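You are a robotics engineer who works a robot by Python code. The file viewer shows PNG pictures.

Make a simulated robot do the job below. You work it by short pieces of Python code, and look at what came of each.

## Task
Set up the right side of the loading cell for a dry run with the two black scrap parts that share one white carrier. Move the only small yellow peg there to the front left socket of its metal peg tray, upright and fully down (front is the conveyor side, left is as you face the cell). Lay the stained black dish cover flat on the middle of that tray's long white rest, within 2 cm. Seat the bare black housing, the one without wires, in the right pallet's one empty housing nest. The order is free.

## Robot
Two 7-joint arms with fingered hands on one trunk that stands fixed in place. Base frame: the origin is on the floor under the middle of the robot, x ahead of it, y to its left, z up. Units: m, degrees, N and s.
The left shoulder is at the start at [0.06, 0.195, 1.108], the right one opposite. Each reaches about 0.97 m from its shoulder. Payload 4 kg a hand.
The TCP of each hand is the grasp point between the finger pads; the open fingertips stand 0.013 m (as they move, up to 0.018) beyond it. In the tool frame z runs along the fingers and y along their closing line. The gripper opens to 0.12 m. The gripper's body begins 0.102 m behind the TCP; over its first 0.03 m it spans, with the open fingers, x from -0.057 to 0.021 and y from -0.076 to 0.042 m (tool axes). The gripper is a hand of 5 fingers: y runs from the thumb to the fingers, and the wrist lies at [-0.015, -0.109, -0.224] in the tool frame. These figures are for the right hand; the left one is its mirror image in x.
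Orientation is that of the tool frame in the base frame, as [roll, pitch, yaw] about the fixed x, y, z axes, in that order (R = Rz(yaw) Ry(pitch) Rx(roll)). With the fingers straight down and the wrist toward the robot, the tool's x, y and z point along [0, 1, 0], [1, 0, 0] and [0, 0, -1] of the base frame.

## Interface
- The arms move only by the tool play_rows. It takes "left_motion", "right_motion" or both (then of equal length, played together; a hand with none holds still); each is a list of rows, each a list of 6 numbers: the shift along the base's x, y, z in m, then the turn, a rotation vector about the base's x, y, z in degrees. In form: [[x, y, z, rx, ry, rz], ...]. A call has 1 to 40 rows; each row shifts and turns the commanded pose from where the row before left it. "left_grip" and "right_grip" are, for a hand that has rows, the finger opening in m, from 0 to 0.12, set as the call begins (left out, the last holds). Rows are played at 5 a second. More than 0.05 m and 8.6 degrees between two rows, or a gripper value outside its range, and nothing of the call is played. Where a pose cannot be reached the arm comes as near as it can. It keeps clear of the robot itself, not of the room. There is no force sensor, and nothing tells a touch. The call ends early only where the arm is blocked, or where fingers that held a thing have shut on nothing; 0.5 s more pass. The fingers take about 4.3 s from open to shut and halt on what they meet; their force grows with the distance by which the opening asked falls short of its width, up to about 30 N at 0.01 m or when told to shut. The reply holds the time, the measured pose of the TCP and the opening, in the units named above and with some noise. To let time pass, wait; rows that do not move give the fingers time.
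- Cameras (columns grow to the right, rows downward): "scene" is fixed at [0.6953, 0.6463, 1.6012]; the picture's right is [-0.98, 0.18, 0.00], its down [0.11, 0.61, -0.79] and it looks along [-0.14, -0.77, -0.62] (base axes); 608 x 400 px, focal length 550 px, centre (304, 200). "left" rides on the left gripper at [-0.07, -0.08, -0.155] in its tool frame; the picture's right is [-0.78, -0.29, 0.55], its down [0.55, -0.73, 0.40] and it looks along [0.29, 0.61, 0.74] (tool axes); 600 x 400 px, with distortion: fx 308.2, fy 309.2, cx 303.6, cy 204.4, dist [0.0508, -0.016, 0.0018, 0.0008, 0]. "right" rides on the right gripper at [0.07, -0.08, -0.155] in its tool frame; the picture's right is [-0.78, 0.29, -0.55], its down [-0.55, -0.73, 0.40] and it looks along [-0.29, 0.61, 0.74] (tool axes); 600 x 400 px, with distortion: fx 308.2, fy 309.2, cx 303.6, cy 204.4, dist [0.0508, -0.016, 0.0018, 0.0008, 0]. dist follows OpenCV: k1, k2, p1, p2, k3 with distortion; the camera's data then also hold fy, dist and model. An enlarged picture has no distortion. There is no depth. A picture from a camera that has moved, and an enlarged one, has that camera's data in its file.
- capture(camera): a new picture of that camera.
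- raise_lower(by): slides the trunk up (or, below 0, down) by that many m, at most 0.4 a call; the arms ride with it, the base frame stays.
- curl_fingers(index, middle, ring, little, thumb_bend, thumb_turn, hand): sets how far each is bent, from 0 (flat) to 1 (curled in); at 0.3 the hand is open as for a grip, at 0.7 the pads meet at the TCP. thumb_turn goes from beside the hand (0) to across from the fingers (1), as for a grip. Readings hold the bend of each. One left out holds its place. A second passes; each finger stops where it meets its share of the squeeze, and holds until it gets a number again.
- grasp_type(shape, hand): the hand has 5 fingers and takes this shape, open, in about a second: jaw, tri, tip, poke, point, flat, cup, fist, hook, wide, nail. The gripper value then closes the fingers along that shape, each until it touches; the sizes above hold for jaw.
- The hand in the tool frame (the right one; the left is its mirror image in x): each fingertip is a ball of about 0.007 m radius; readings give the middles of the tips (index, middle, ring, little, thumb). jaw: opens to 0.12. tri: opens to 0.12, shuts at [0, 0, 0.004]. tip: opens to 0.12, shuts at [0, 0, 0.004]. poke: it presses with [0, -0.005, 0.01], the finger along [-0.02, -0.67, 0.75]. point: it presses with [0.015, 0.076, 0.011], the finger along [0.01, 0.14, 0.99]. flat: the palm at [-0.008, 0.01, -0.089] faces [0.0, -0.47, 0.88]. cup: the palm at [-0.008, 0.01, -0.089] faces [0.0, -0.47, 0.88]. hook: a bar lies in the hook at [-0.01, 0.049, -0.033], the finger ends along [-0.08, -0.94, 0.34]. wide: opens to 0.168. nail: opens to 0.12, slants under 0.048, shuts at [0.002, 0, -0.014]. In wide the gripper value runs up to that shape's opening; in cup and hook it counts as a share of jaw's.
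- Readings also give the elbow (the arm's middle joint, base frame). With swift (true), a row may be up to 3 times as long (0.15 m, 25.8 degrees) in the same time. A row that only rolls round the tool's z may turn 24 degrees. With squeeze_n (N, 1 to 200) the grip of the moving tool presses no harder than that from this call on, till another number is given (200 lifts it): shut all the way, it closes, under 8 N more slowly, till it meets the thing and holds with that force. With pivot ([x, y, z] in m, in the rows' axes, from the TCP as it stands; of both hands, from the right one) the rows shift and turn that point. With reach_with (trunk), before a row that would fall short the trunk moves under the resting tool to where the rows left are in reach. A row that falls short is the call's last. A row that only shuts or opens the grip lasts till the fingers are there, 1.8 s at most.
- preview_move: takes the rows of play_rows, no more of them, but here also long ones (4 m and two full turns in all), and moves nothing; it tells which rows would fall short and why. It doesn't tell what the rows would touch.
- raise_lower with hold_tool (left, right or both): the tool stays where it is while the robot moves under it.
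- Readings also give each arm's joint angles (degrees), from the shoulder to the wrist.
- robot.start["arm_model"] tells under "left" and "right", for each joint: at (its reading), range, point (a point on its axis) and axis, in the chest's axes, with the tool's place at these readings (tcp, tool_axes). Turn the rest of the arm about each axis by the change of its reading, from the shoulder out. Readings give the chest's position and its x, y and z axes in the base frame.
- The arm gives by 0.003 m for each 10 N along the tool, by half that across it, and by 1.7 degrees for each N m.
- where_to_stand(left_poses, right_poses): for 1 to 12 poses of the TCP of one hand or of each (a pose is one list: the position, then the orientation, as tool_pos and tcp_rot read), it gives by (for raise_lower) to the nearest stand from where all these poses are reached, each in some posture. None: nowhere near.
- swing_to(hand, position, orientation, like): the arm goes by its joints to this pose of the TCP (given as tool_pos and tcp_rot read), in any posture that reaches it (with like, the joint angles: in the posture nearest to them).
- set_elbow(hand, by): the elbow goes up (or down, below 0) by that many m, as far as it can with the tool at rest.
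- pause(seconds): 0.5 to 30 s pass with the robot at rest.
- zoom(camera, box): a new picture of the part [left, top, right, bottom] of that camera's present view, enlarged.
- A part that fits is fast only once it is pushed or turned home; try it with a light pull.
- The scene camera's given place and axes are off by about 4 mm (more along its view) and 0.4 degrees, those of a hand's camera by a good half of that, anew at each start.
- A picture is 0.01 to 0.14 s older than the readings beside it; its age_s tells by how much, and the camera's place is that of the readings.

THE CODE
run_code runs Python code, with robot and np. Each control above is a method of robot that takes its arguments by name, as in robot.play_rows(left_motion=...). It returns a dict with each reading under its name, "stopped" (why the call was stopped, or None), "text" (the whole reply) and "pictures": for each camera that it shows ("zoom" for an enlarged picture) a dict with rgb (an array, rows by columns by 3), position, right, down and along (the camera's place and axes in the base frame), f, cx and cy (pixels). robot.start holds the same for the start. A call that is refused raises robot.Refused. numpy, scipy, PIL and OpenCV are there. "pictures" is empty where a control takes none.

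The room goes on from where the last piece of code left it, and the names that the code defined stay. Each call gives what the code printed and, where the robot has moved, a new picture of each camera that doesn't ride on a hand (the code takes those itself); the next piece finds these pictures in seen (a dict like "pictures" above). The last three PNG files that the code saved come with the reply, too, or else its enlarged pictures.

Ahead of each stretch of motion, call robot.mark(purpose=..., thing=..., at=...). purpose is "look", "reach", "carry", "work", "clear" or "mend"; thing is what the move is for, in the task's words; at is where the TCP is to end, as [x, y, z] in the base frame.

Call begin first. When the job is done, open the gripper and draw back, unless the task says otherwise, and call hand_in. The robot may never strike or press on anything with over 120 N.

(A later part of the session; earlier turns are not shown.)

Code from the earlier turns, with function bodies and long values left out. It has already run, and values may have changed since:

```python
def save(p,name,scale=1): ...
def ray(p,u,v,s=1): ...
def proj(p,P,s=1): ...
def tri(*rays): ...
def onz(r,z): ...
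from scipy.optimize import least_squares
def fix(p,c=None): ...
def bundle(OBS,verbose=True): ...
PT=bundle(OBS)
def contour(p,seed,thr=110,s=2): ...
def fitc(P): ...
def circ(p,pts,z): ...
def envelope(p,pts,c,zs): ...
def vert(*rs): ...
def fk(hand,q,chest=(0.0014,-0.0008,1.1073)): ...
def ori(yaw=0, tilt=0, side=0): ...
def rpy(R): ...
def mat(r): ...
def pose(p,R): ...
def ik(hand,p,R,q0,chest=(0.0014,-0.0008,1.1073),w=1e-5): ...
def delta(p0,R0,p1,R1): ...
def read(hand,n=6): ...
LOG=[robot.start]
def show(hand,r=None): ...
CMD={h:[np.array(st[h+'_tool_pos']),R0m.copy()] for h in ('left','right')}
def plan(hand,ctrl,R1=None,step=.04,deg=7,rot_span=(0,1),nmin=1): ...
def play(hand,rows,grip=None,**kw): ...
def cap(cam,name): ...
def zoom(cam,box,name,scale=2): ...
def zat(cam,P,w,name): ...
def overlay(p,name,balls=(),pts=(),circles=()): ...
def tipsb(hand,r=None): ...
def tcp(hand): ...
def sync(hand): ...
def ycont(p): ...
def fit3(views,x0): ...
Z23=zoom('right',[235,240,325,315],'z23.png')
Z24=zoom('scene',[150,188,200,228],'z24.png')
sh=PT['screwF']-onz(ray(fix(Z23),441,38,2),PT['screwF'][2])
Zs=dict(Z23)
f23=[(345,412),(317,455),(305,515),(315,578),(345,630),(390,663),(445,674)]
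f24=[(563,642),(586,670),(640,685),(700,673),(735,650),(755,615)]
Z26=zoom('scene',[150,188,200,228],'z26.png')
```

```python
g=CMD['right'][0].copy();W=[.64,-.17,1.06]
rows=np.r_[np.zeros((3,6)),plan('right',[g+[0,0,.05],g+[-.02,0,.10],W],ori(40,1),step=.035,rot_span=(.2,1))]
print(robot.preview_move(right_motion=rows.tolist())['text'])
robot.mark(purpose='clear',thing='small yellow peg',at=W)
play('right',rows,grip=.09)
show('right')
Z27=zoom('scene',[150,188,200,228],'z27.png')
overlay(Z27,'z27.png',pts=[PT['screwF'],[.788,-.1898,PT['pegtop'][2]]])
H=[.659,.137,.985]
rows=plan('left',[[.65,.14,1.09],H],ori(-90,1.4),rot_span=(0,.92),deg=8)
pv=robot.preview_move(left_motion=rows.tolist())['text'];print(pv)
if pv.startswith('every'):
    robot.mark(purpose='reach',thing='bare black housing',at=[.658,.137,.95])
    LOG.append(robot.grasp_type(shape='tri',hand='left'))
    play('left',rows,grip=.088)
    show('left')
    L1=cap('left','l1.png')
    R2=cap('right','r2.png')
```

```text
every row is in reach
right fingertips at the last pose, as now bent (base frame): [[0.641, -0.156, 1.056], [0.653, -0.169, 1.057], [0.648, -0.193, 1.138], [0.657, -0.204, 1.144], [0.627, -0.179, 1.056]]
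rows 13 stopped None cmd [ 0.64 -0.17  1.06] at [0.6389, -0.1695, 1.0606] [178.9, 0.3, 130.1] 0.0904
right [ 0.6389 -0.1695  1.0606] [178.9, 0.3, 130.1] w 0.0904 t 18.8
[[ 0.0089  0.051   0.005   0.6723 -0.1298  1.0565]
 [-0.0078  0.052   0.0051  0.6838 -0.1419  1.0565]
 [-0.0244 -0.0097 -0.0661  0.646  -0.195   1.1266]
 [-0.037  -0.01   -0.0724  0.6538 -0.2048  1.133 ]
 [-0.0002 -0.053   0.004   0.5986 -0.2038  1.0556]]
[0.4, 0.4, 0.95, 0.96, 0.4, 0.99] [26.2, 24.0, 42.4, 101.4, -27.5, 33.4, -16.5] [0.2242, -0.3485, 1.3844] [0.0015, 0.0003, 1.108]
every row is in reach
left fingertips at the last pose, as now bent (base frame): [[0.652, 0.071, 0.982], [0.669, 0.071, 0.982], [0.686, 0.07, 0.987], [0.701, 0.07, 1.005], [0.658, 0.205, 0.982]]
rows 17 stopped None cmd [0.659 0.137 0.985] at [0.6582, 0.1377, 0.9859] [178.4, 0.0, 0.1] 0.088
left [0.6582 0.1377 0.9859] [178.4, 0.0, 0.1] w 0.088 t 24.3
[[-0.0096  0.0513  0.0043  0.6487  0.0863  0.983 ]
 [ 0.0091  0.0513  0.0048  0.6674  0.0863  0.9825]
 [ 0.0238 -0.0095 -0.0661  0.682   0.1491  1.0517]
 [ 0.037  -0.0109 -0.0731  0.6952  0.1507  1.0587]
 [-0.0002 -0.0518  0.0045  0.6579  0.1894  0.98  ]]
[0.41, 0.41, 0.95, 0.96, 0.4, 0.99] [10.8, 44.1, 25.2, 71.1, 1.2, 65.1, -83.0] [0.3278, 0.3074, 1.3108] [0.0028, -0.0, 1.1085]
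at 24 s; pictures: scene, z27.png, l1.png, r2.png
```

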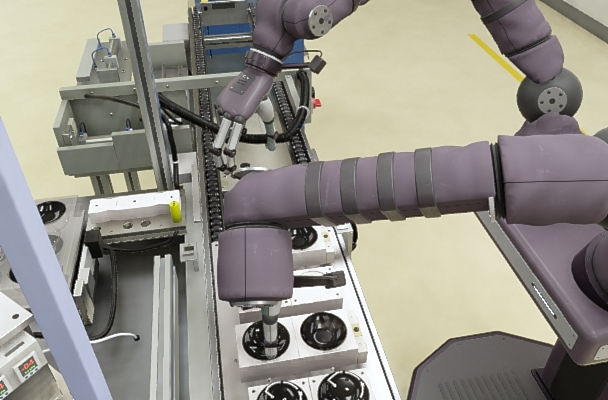

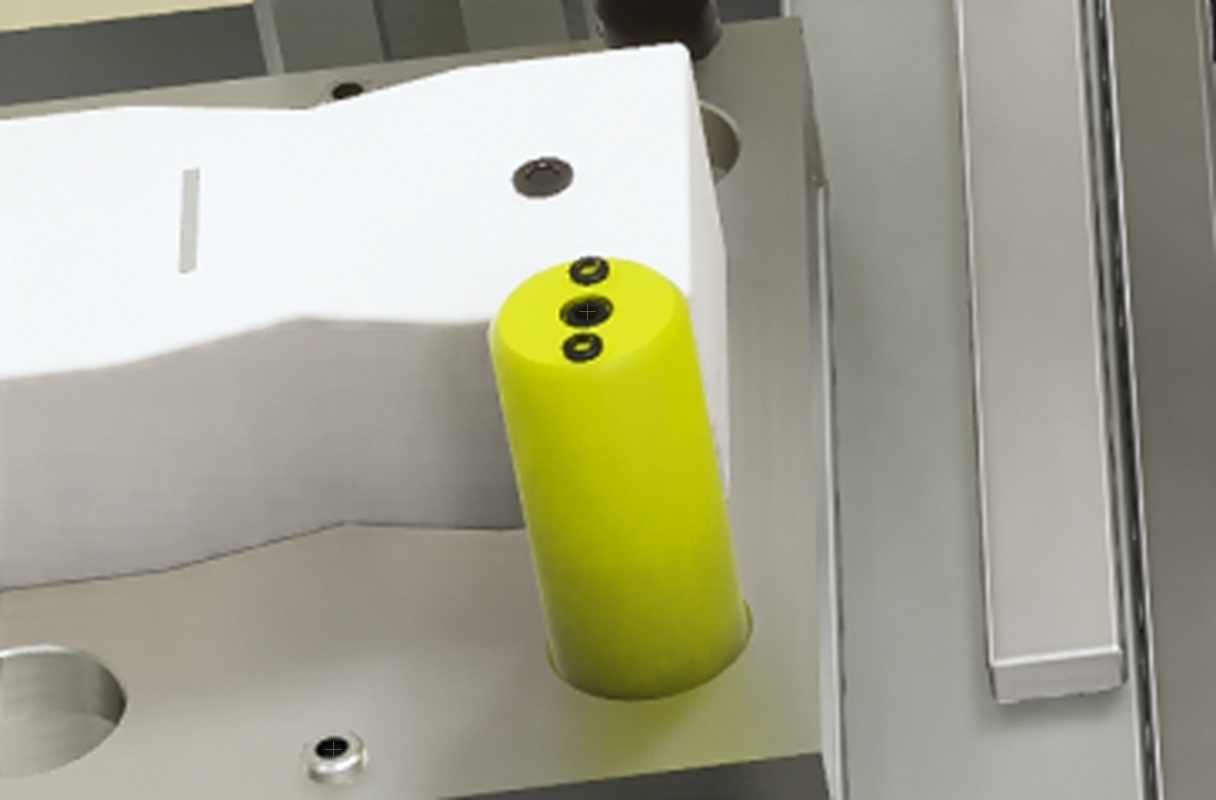

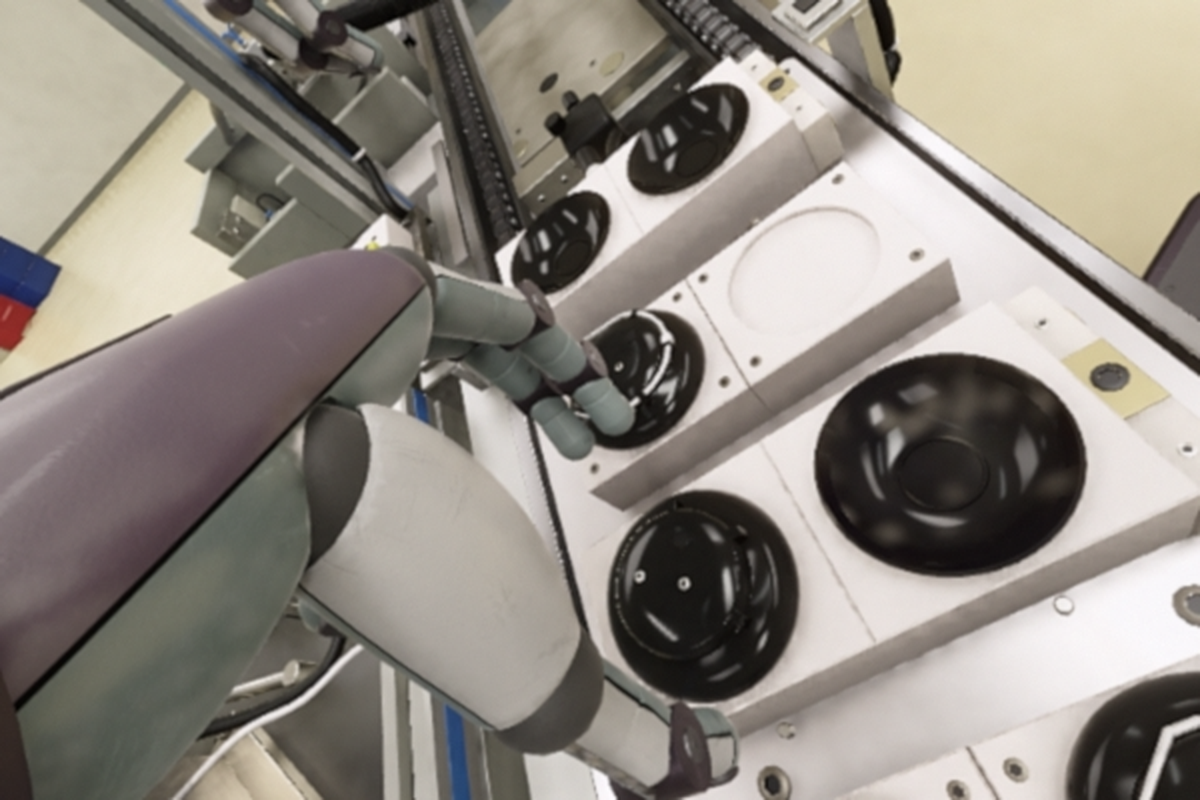

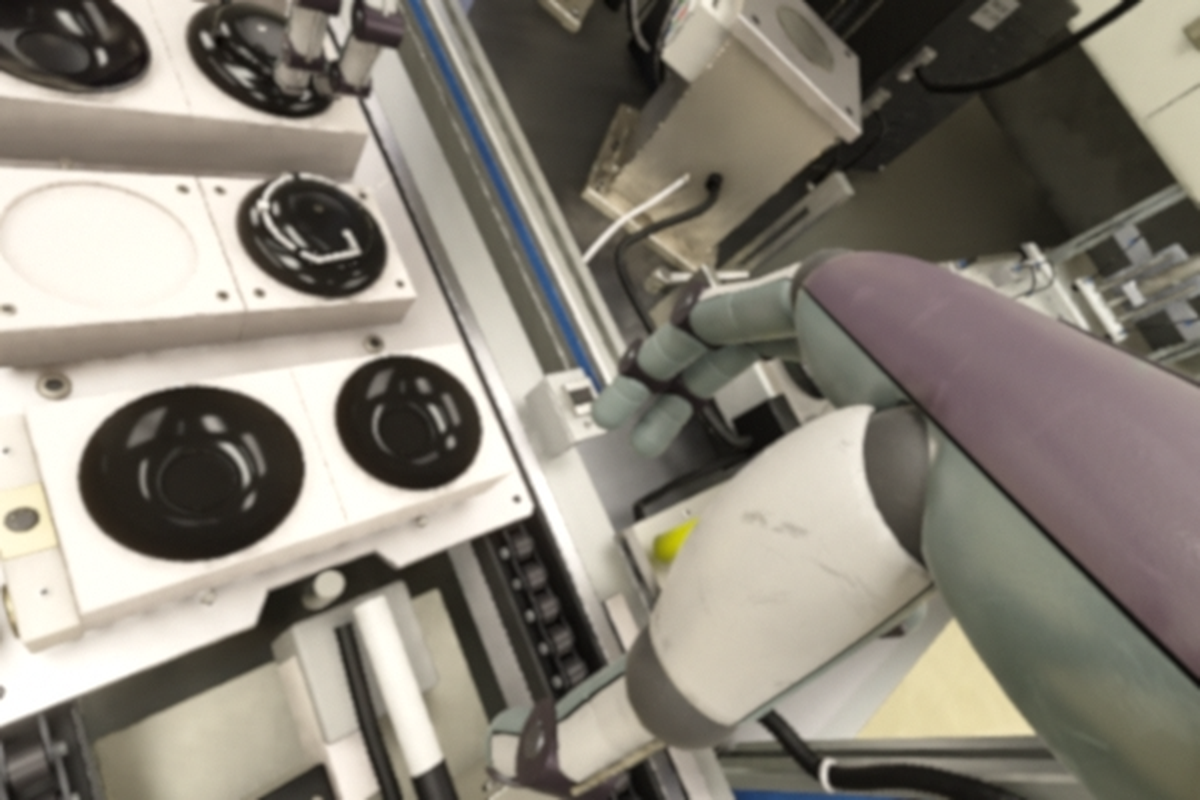

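```python
Z28=zoom('left',[260,170,600,400],'z28.png')
overlay(Z28,'z28.png',tipsb('left')[[0,1,4]],[PT[k] for k in ('riv1','riv2','cscrew','m1','m4','n1','seamL','seamR')],circles=[([.658,.1368,.9405],.0353),([.5713,.1367,.9415],.0356)])
Z29=zoom('scene',[225,295,315,365],'z29.png')
overlay(Z29,'z29.png',tipsb('left')[[0,1,4]])
Z30=zoom('right',[0,0,210,110],'z30.png')
overlay(Z30,'z30.png',tipsb('left')[[0,1,4]],[PT[k] for k in ('riv1','riv2','m1','m4','n1','seamR')])
```

```text
at 24 s; pictures: z28.png, z29.png, z30.png
```

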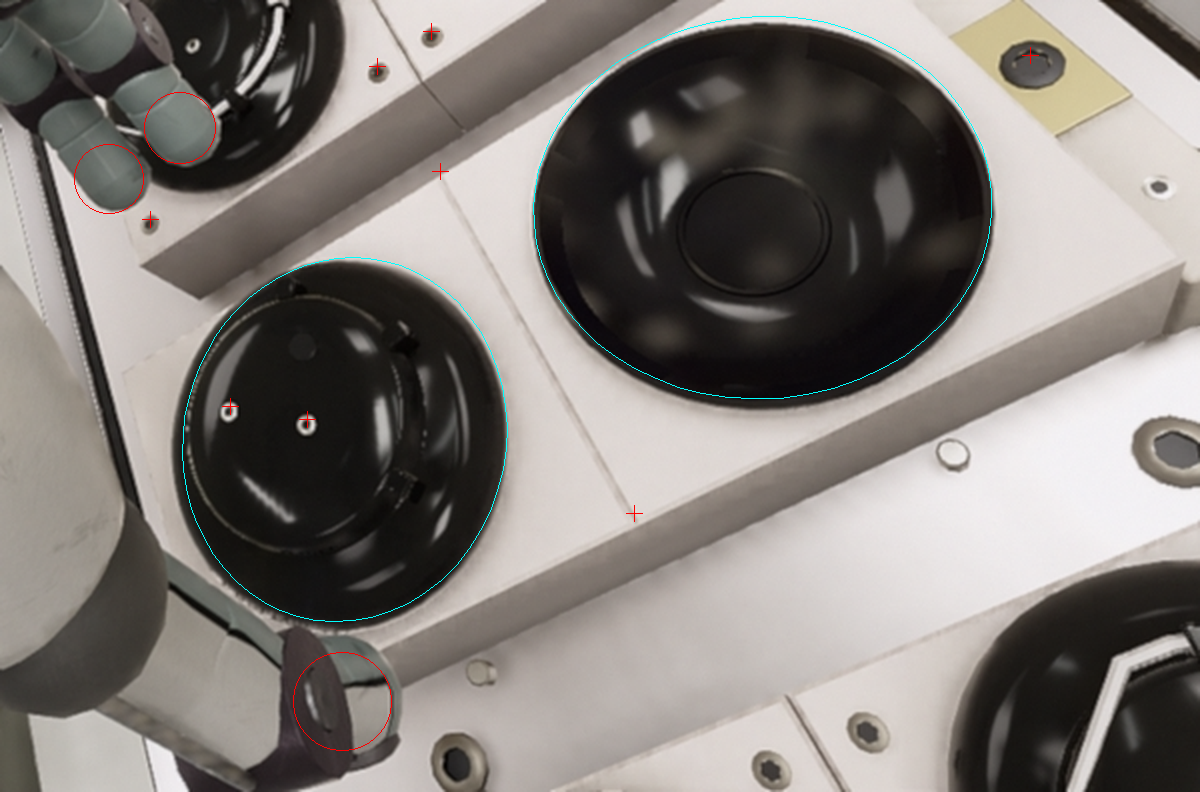

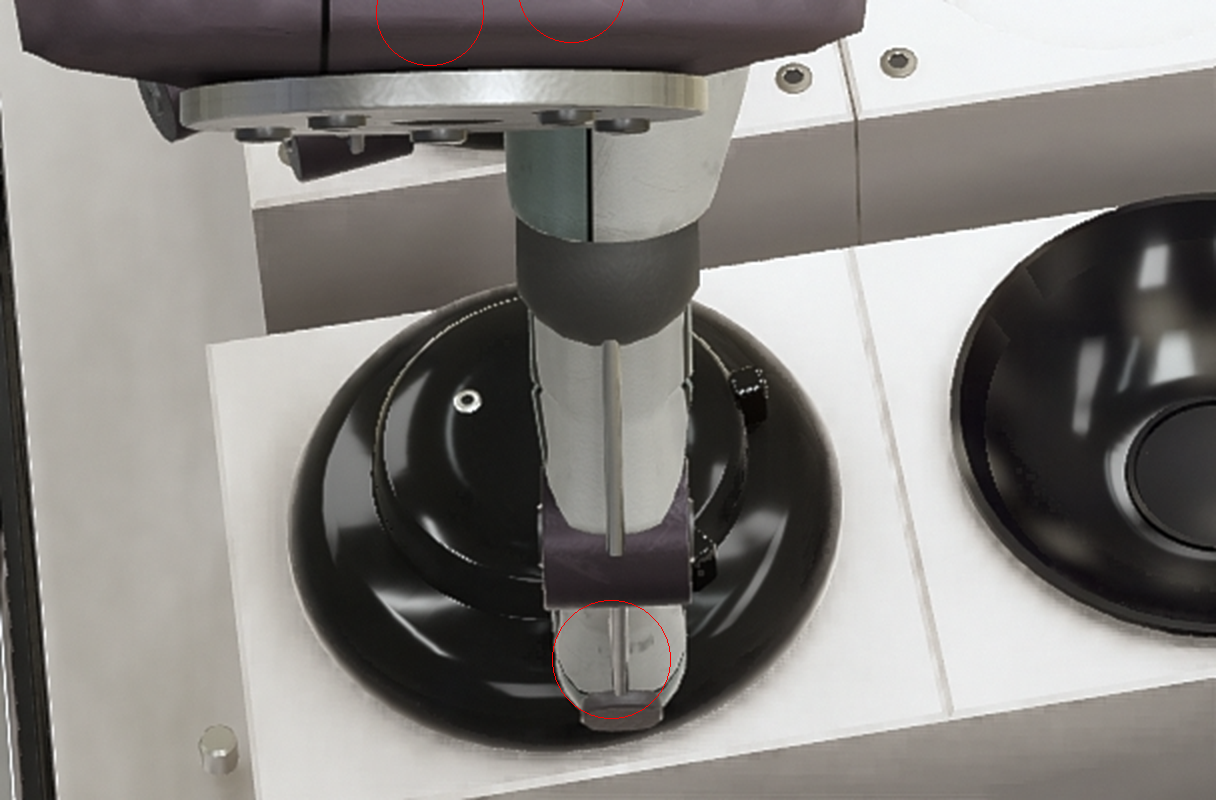

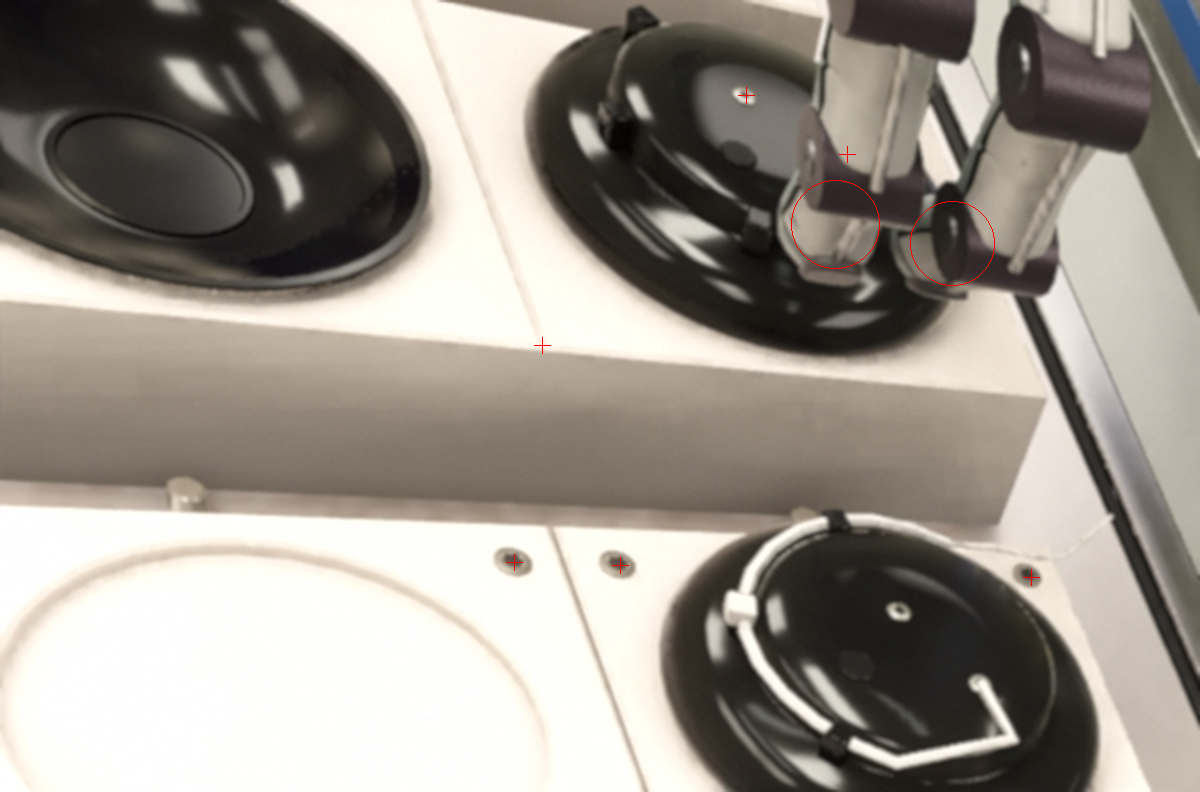

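```python
G=[.6594,.1368,.948]
play('left',plan('left',[G],ori(-90,.6),step=.012),grip=.08)
play('left',[[0]*6],grip=0,squeeze_n=8)
show('left')
Z31=zoom('left',[250,170,490,400],'z31.png')
Z32=zoom('scene',[225,305,315,375],'z32.png')
Z33=zoom('right',[80,0,200,80],'z33.png')
```

```text
rows 4 stopped None cmd [0.6594 0.1368 0.948 ] at [0.6594, 0.1393, 0.9485] [179.3, 0.1, -0.1] 0.0805
rows 1 stopped None cmd [0.6594 0.1368 0.948 ] at [0.6596, 0.1373, 0.949] [179.3, 0.1, -0.1] 0.0648
left [0.6596 0.1373 0.949 ] [179.3, 0.1, -0.1] w 0.0648 t 27.4
[[-0.0092  0.0395  0.0043  0.6503  0.0978  0.9452]
 [ 0.0089  0.0401  0.0043  0.6684  0.0971  0.9452]
 [ 0.025  -0.0088 -0.0734  0.6847  0.147   1.0222]
 [ 0.0365 -0.0092 -0.0791  0.6963  0.1474  1.0279]
 [ 0.0002 -0.0407  0.0043  0.6599  0.1779  0.9442]]
[0.49, 0.48, 0.99, 1.0, 0.48, 1.0] [11.2, 46.6, 24.3, 72.4, 0.2, 61.8, -84.4] [0.3377, 0.306, 1.299] [0.0029, -0.0002, 1.1085]
at 27 s; pictures: scene, z31.png, z32.png, z33.png
```

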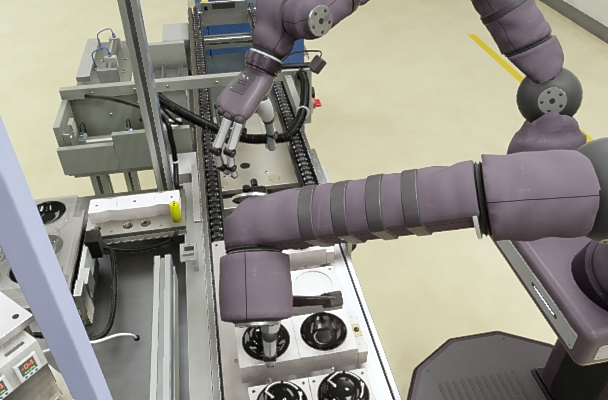

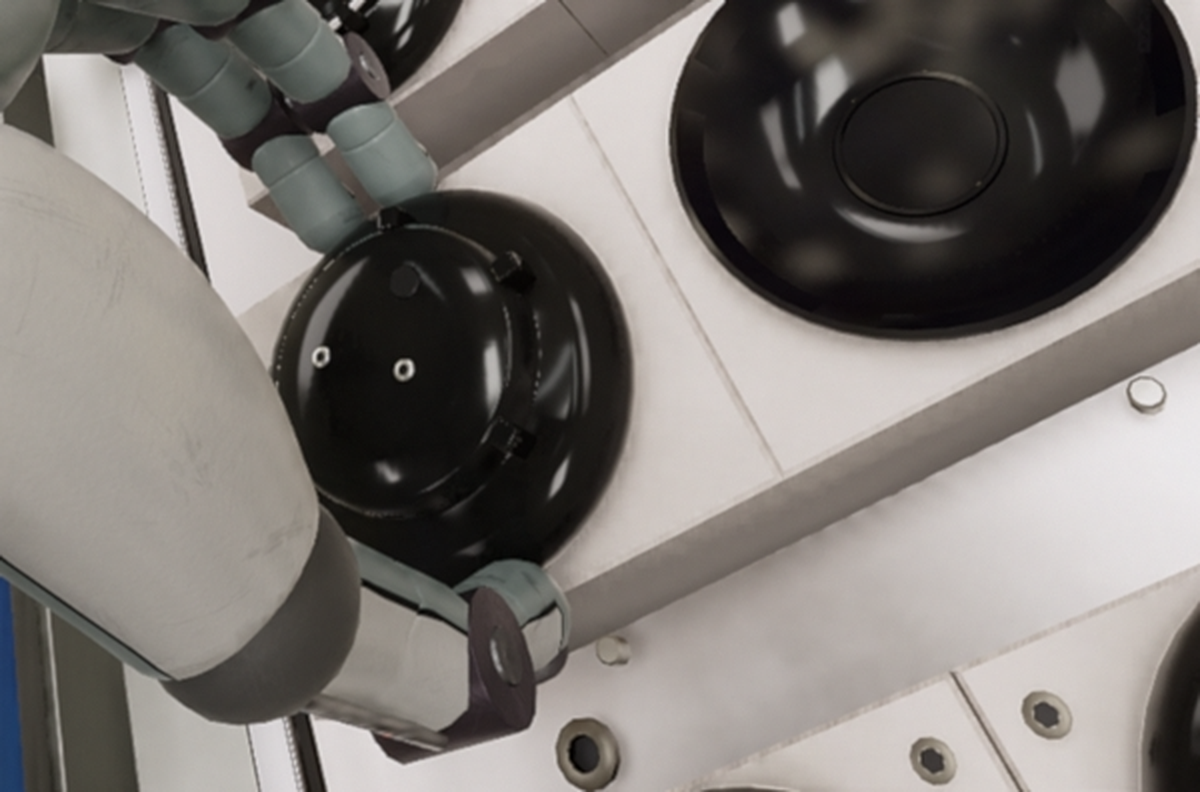

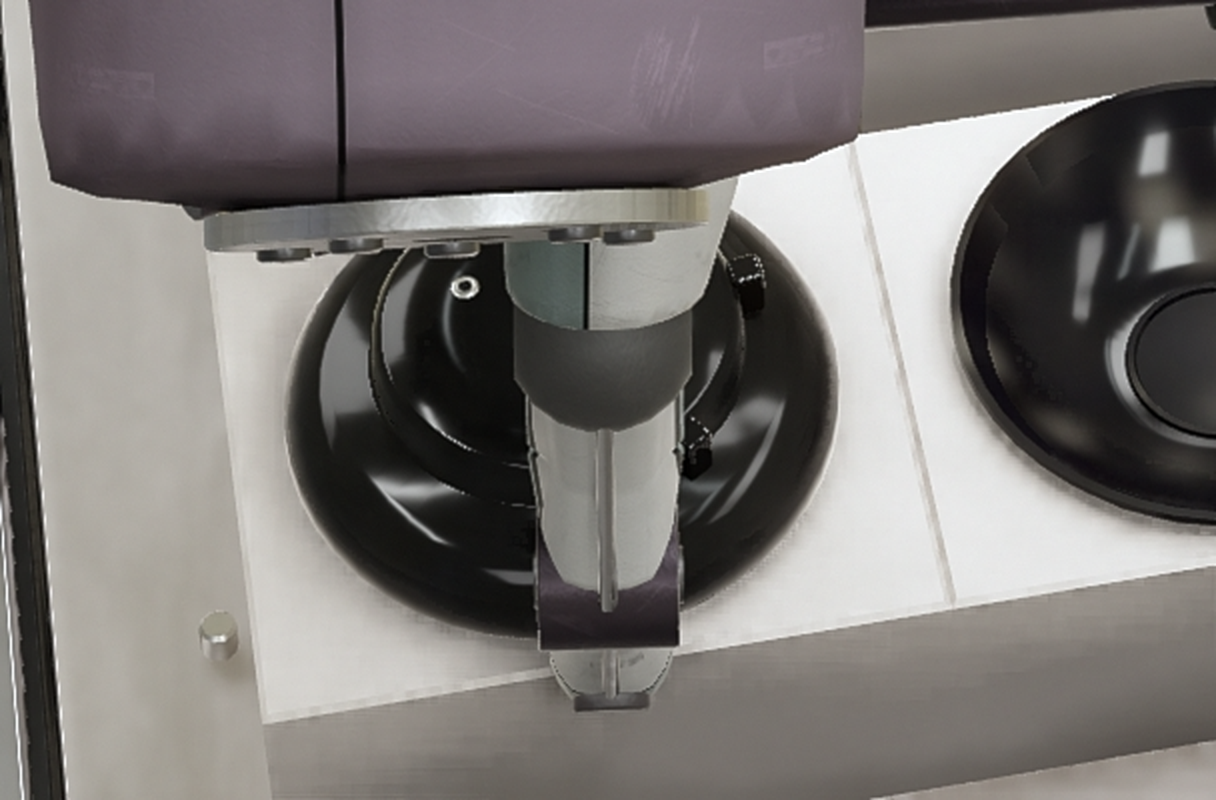

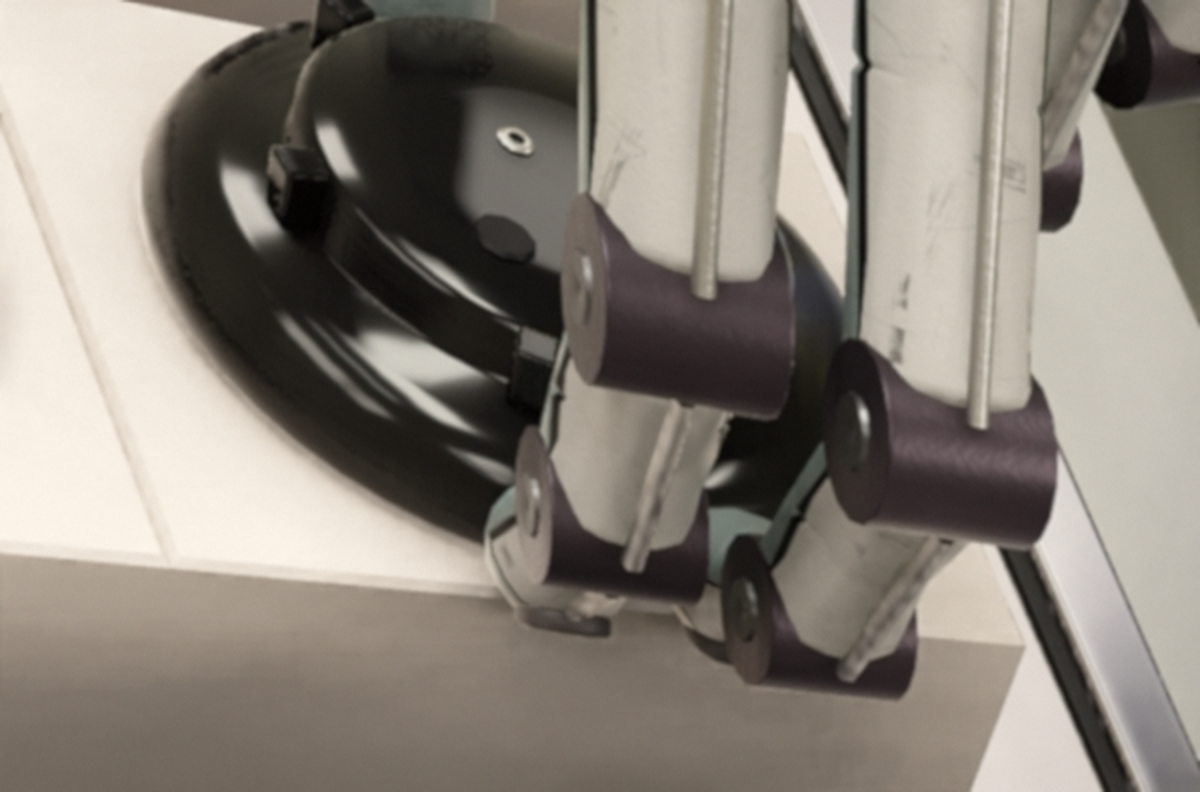

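```python
robot.mark(purpose='carry',thing='bare black housing',at=[.567,.032,.94])
play('left',[[0,0,d,0,0,0] for d in (.002,.004,.006,.008,.006,.004)])
show('left')
Z34=zoom('left',[250,170,490,400],'z34.png')
Z35=zoom('scene',[225,295,315,365],'z35.png')
Z36=zoom('right',[80,0,200,80],'z36.png')
```

```text
rows 6 stopped None cmd [0.6594 0.1368 0.978 ] at [0.6596, 0.1381, 0.9779] [179.2, 0.0, -0.1] 0.0641
left [0.6596 0.1381 0.9779] [179.2, 0.0, -0.1] w 0.0641 t 29.0
[[-0.0092  0.0395  0.0043  0.6503  0.0986  0.9742]
 [ 0.0094  0.0392  0.0053  0.6689  0.0988  0.9731]
 [ 0.0251 -0.0053 -0.078   0.6847  0.1444  1.0558]
 [ 0.0375 -0.007  -0.0844  0.6971  0.1462  1.0622]
 [-0.0008 -0.0411  0.0034  0.6589  0.1791  0.9739]]
[0.49, 0.49, 1.0, 1.0, 0.48, 1.0] [10.5, 44.7, 24.8, 71.2, 0.3, 64.5, -82.8] [0.3322, 0.3027, 1.3106] [0.0028, -0.0, 1.1085]
at 29 s; pictures: scene, z34.png, z35.png, z36.png
```

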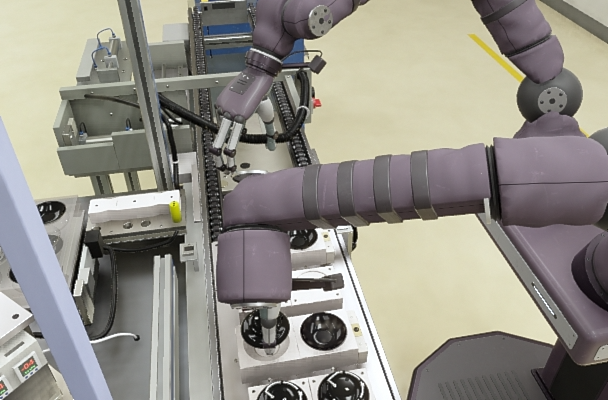

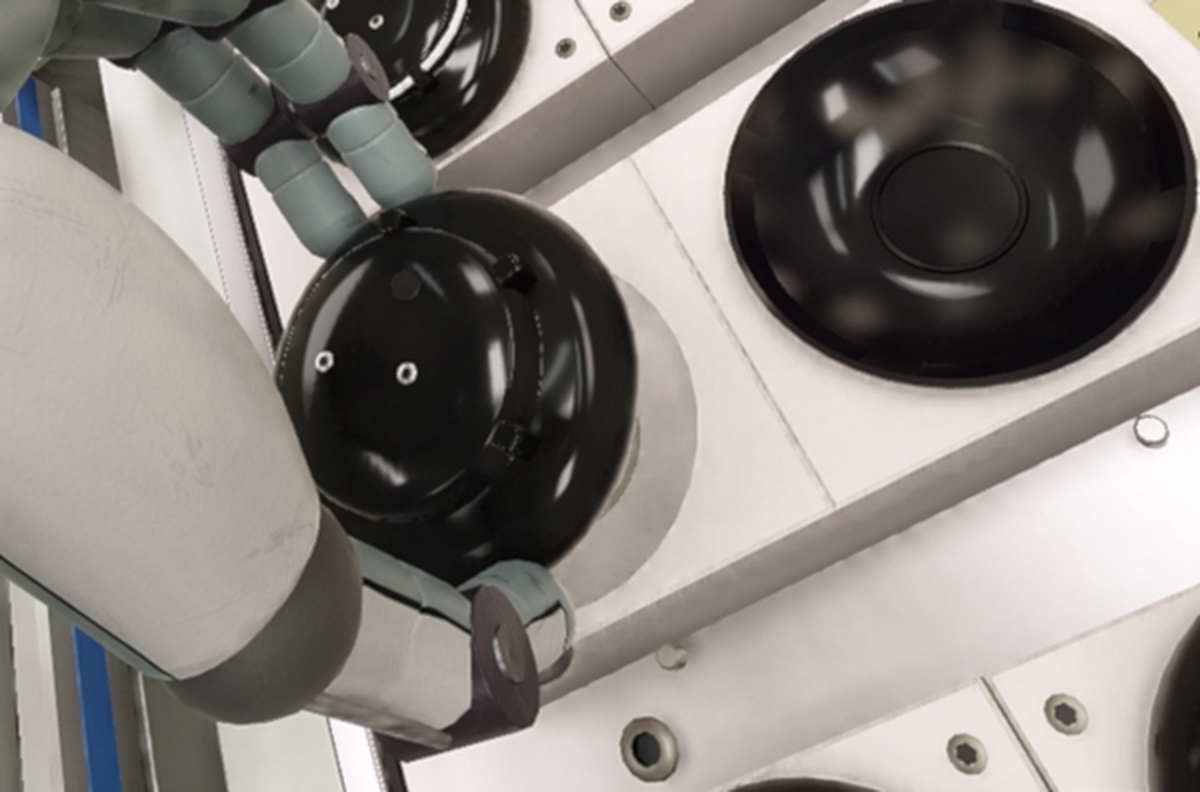

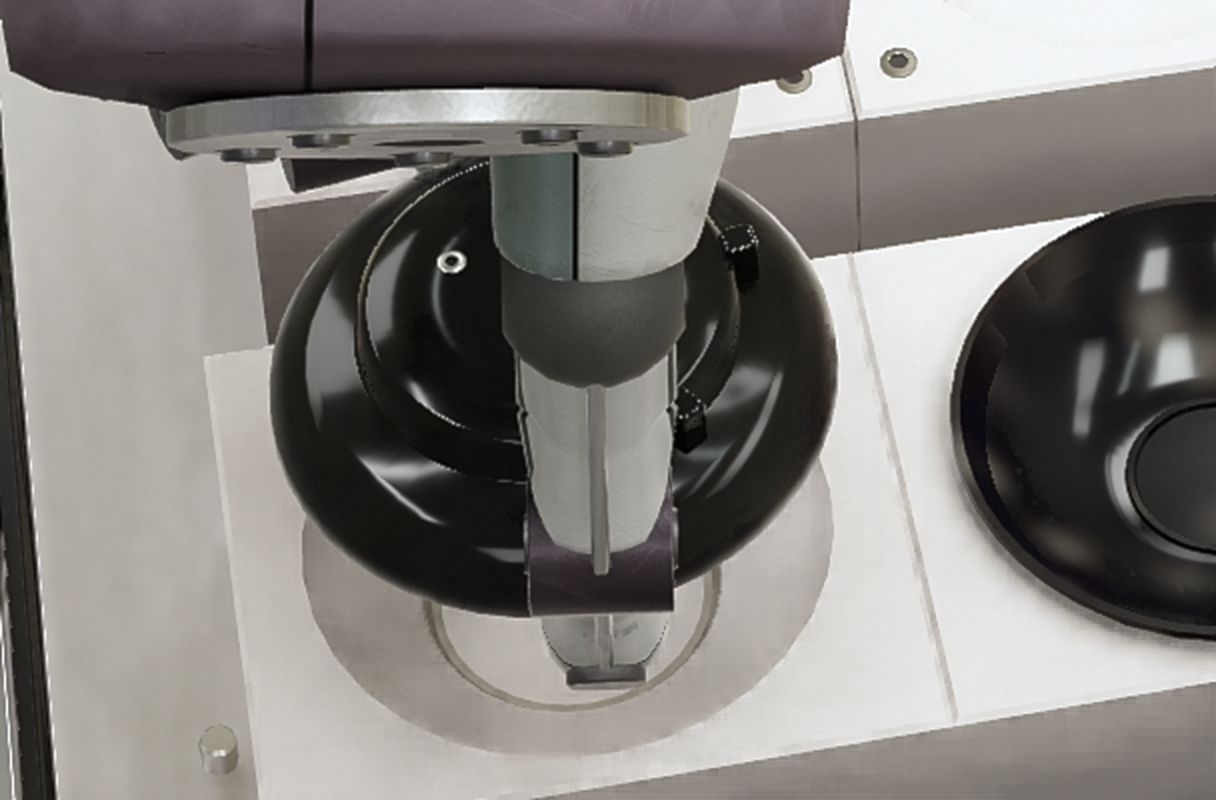

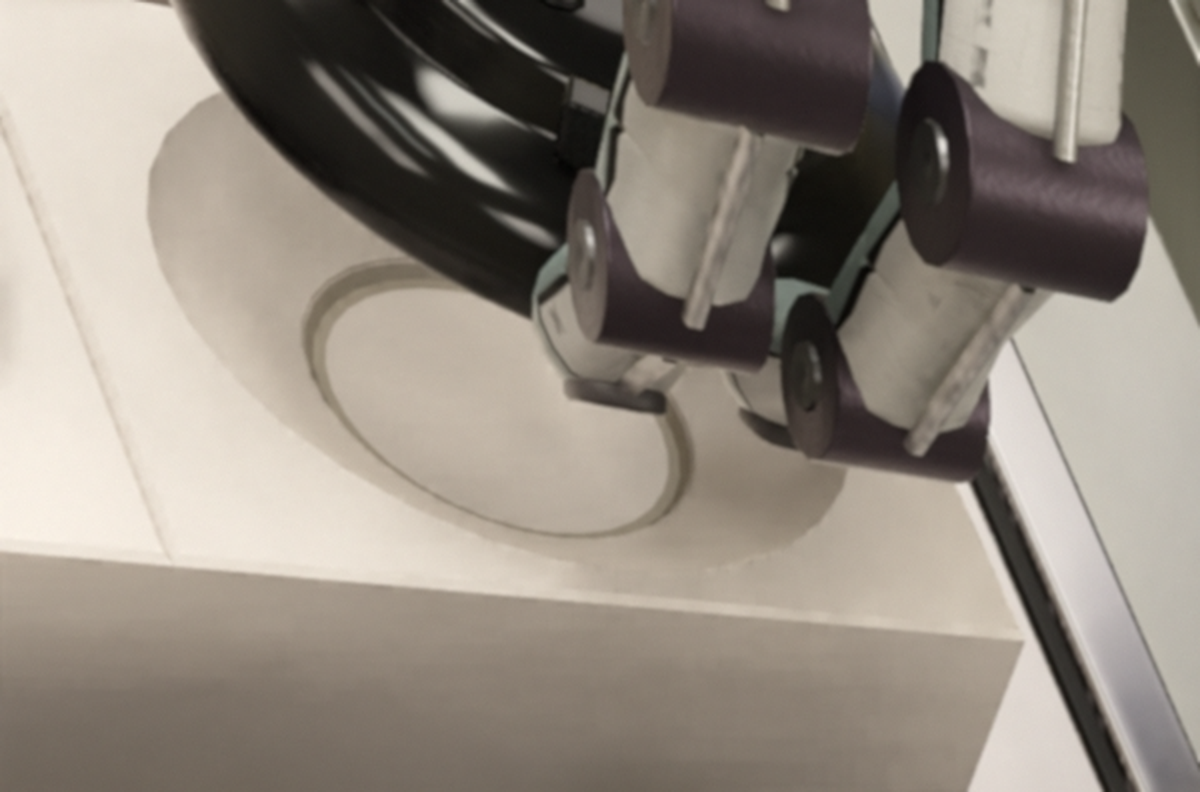

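```python
g=CMD['left'][0].copy();T=np.array([g[0]-.0917,g[1]-.1047,.947])
rows=plan('left',[g+[-.01,-.012,.012],[T[0],T[1],.99],T],step=.022)
print(robot.preview_move(left_motion=rows.tolist())['text'])
play('left',rows)
show('left')
Z37=zoom('left',[250,170,490,400],'z37.png')
Z38=zoom('scene',[265,250,355,320],'z38.png')
Z39=zoom('right',[0,55,160,175],'z39.png')
```

```text
every row is in reach
left fingertips at the last pose, as now bent (base frame): [[0.558, -0.005, 0.944], [0.576, -0.006, 0.943], [0.592, 0.04, 1.025], [0.605, 0.041, 1.031], [0.566, 0.074, 0.943]]
rows 11 stopped None cmd [0.5677 0.0321 0.947 ] at [0.5667, 0.0338, 0.9467] [179.3, 0.1, -0.1] 0.0633
left [0.5667 0.0338 0.9467] [179.3, 0.1, -0.1] w 0.0633 t 31.7
[[-0.0097  0.038   0.0059  0.5569 -0.0043  0.9413]
 [ 0.0094  0.0392  0.0053  0.576  -0.0055  0.9419]
 [ 0.0251 -0.0053 -0.078   0.5919  0.04    1.0246]
 [ 0.0375 -0.007  -0.0844  0.6044  0.0418  1.0309]
 [ 0.     -0.0401  0.0045  0.5668  0.0738  0.9417]]
[0.49, 0.49, 1.0, 1.0, 0.48, 1.0] [3.9, 37.1, 24.3, 96.9, 3.7, 43.7, -77.2] [0.3019, 0.285, 1.356] [0.0027, -0.0003, 1.1085]
at 32 s; pictures: scene, z37.png, z38.png, z39.png
```

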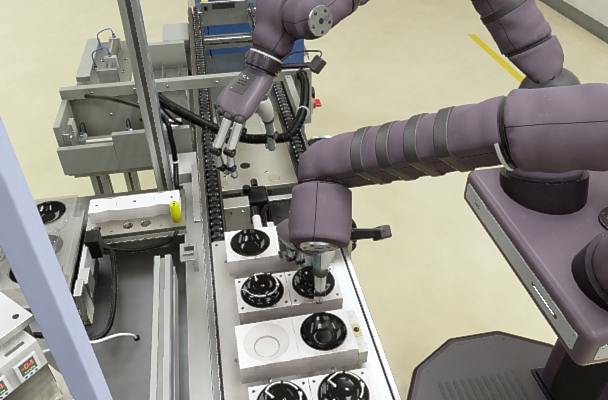

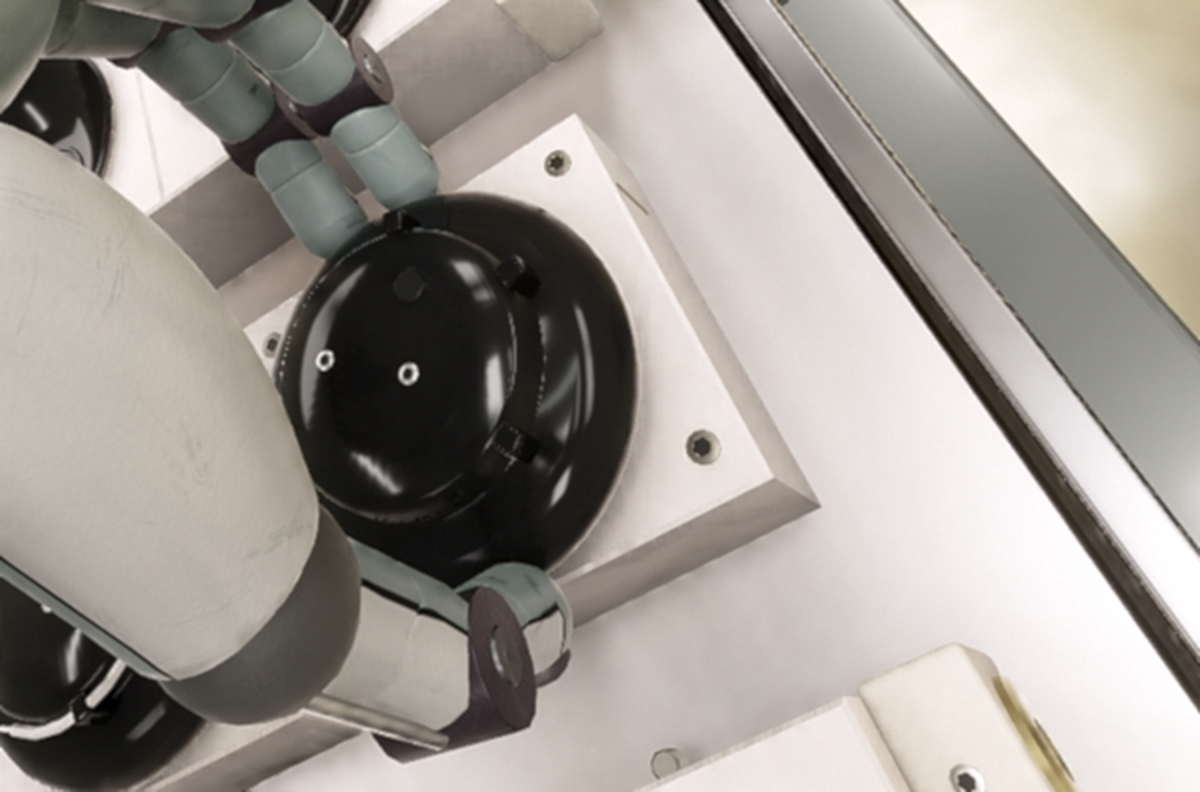

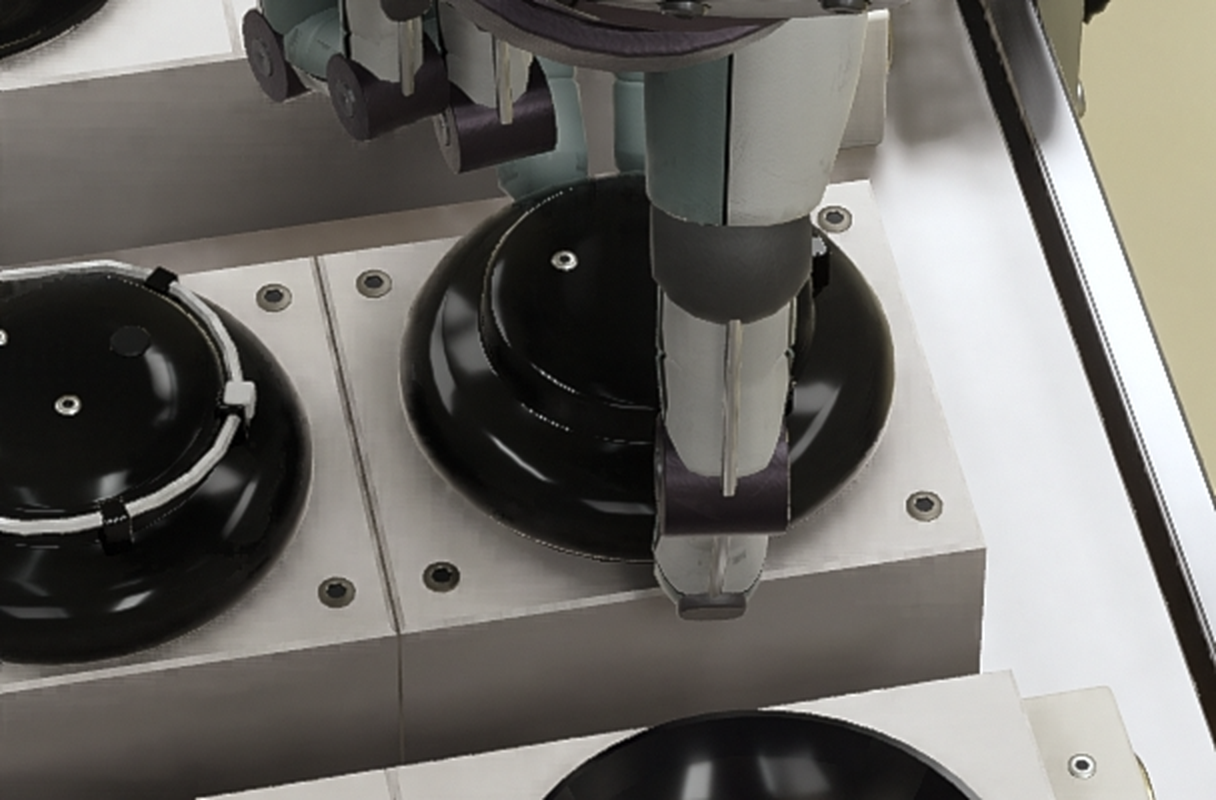

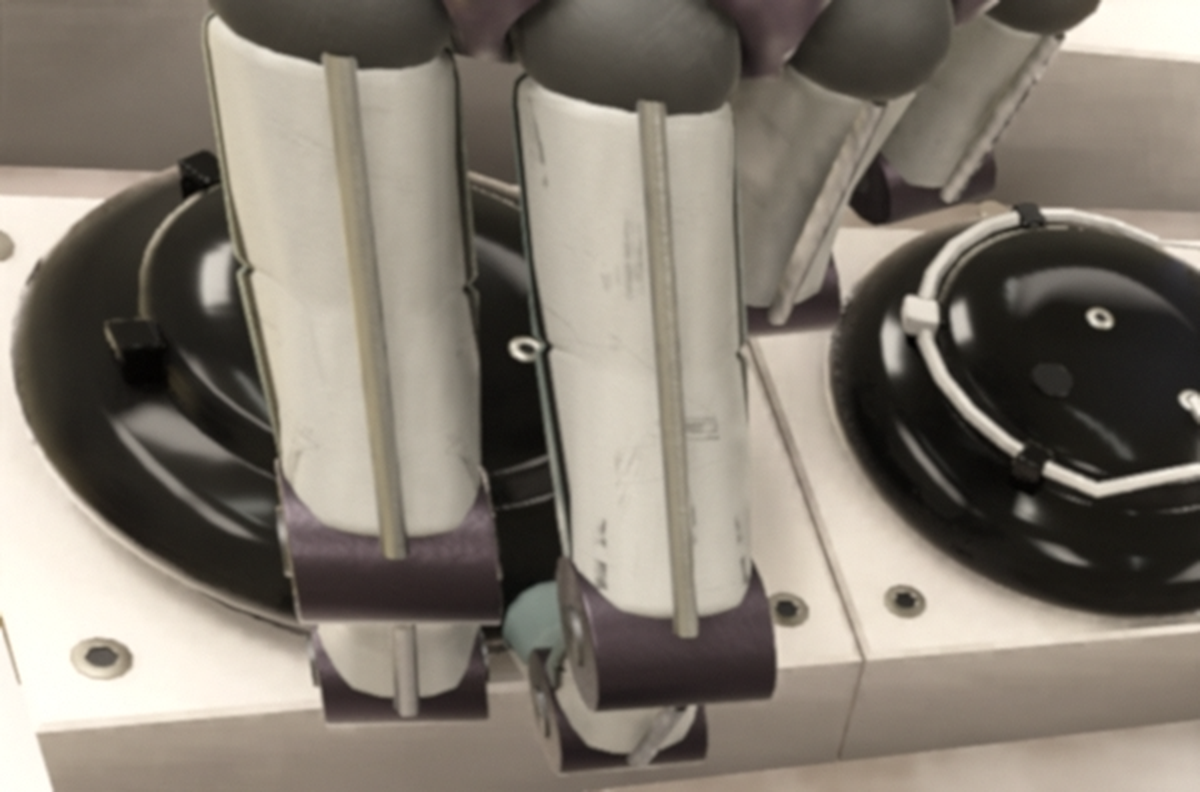

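```python
def resect(p,obs):
    def mk(x):
        q=dict(p);q['position']=p['position']+x;return q
    s=least_squares(lambda x:np.r_[np.concatenate([(proj(fix(mk(x)),PT[k],2)-uv)/1.5 for k,uv in obs.items()]),x/.0008],np.zeros(3),x_scale=.001)
    print('shift',s.x,np.round(s.fun[:-3]*1.5,1));return mk(s.x)
A=resect(Z37,{'n3':(556,162),'n4':(703,446),'n2':(272,344)})
B=resect(Z39,{'n3':(102,657),'n2':(787,608),'m3':(904,600),'wriv':(1100,318)})
X,e=tri(ray(fix(A),324,360,2),ray(fix(Z38),564,260,2),ray(fix(B),523,349,2))
print(X,e,'centre',X-(PT['riv2']-[.658,.1368,0]))
c=contour(Z38,(600,400),110);c=c[((c[:,0]<650)&(c[:,1]>260)&(c[:,0]>395)&(c[:,1]<565))|((c[:,0]>820)&(c[:,1]>260))][::5]
for z in (.937,.938,.939):print(z,circ(Z38,c,z))
```

```text
shift [-0.0003 -0.0013 -0.0004] [ 0.6 -0.1 -1.3 -0.5  1.2  0. ]
shift [-0.0002 -0.0013  0.0008] [-1.3  1.1  0.2 -0.   1.5 -0.2  0.4 -0.6]
[0.5771 0.0273 0.9553] [0.0003 0.0001 0.0004] centre [ 0.5659  0.0333 -0.0031]
0.937 (array([0.6255, 0.0589, 0.0997]), 0.00667)
0.938 (array([0.6256, 0.0597, 0.0995]), 0.00666)
0.939 (array([0.6257, 0.0606, 0.0994]), 0.00665)
at 32 s; pictures: none, as the robot has not moved
```

```python
play('left',[[.0004,-.0009,-.001,0,0,0],[0,0,-.002,0,0,0],[0,0,-.002,0,0,0],[0,0,-.0012,0,0,0]])
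show('left')
Z40=zoom('left',[250,170,490,400],'z40.png')
Z41=zoom('scene',[265,250,355,320],'z41.png')
Z42=zoom('right',[0,55,160,175],'z42.png')
overlay(Z41,'z41.png',pts=[[.5775,.026,.950]],circles=[([.5663,.0321,.9322],.0353),([.6512,.032,.9322],.0353)])
```

```text
rows 4 stopped None cmd [0.5681 0.0312 0.9408] at [0.5681, 0.0338, 0.9422] [179.2, 0.1, -0.1] 0.0633
left [0.5681 0.0338 0.9422] [179.2, 0.1, -0.1] w 0.0633 t 32.6
[[-0.0097  0.038   0.0059  0.5583 -0.0043  0.9368]
 [ 0.0094  0.0392  0.0053  0.5774 -0.0055  0.9374]
 [ 0.0251 -0.0053 -0.078   0.5933  0.0401  1.0201]
 [ 0.0375 -0.007  -0.0844  0.6058  0.0419  1.0264]
 [-0.0007 -0.0413  0.0039  0.5675  0.075   0.9377]]
[0.49, 0.49, 1.0, 1.0, 0.48, 0.99] [4.0, 37.6, 24.3, 96.8, 3.6, 43.4, -77.5] [0.3013, 0.2852, 1.3511] [0.0026, -0.0003, 1.1086]
at 33 s; pictures: scene, z40.png, z42.png, z41.png
```

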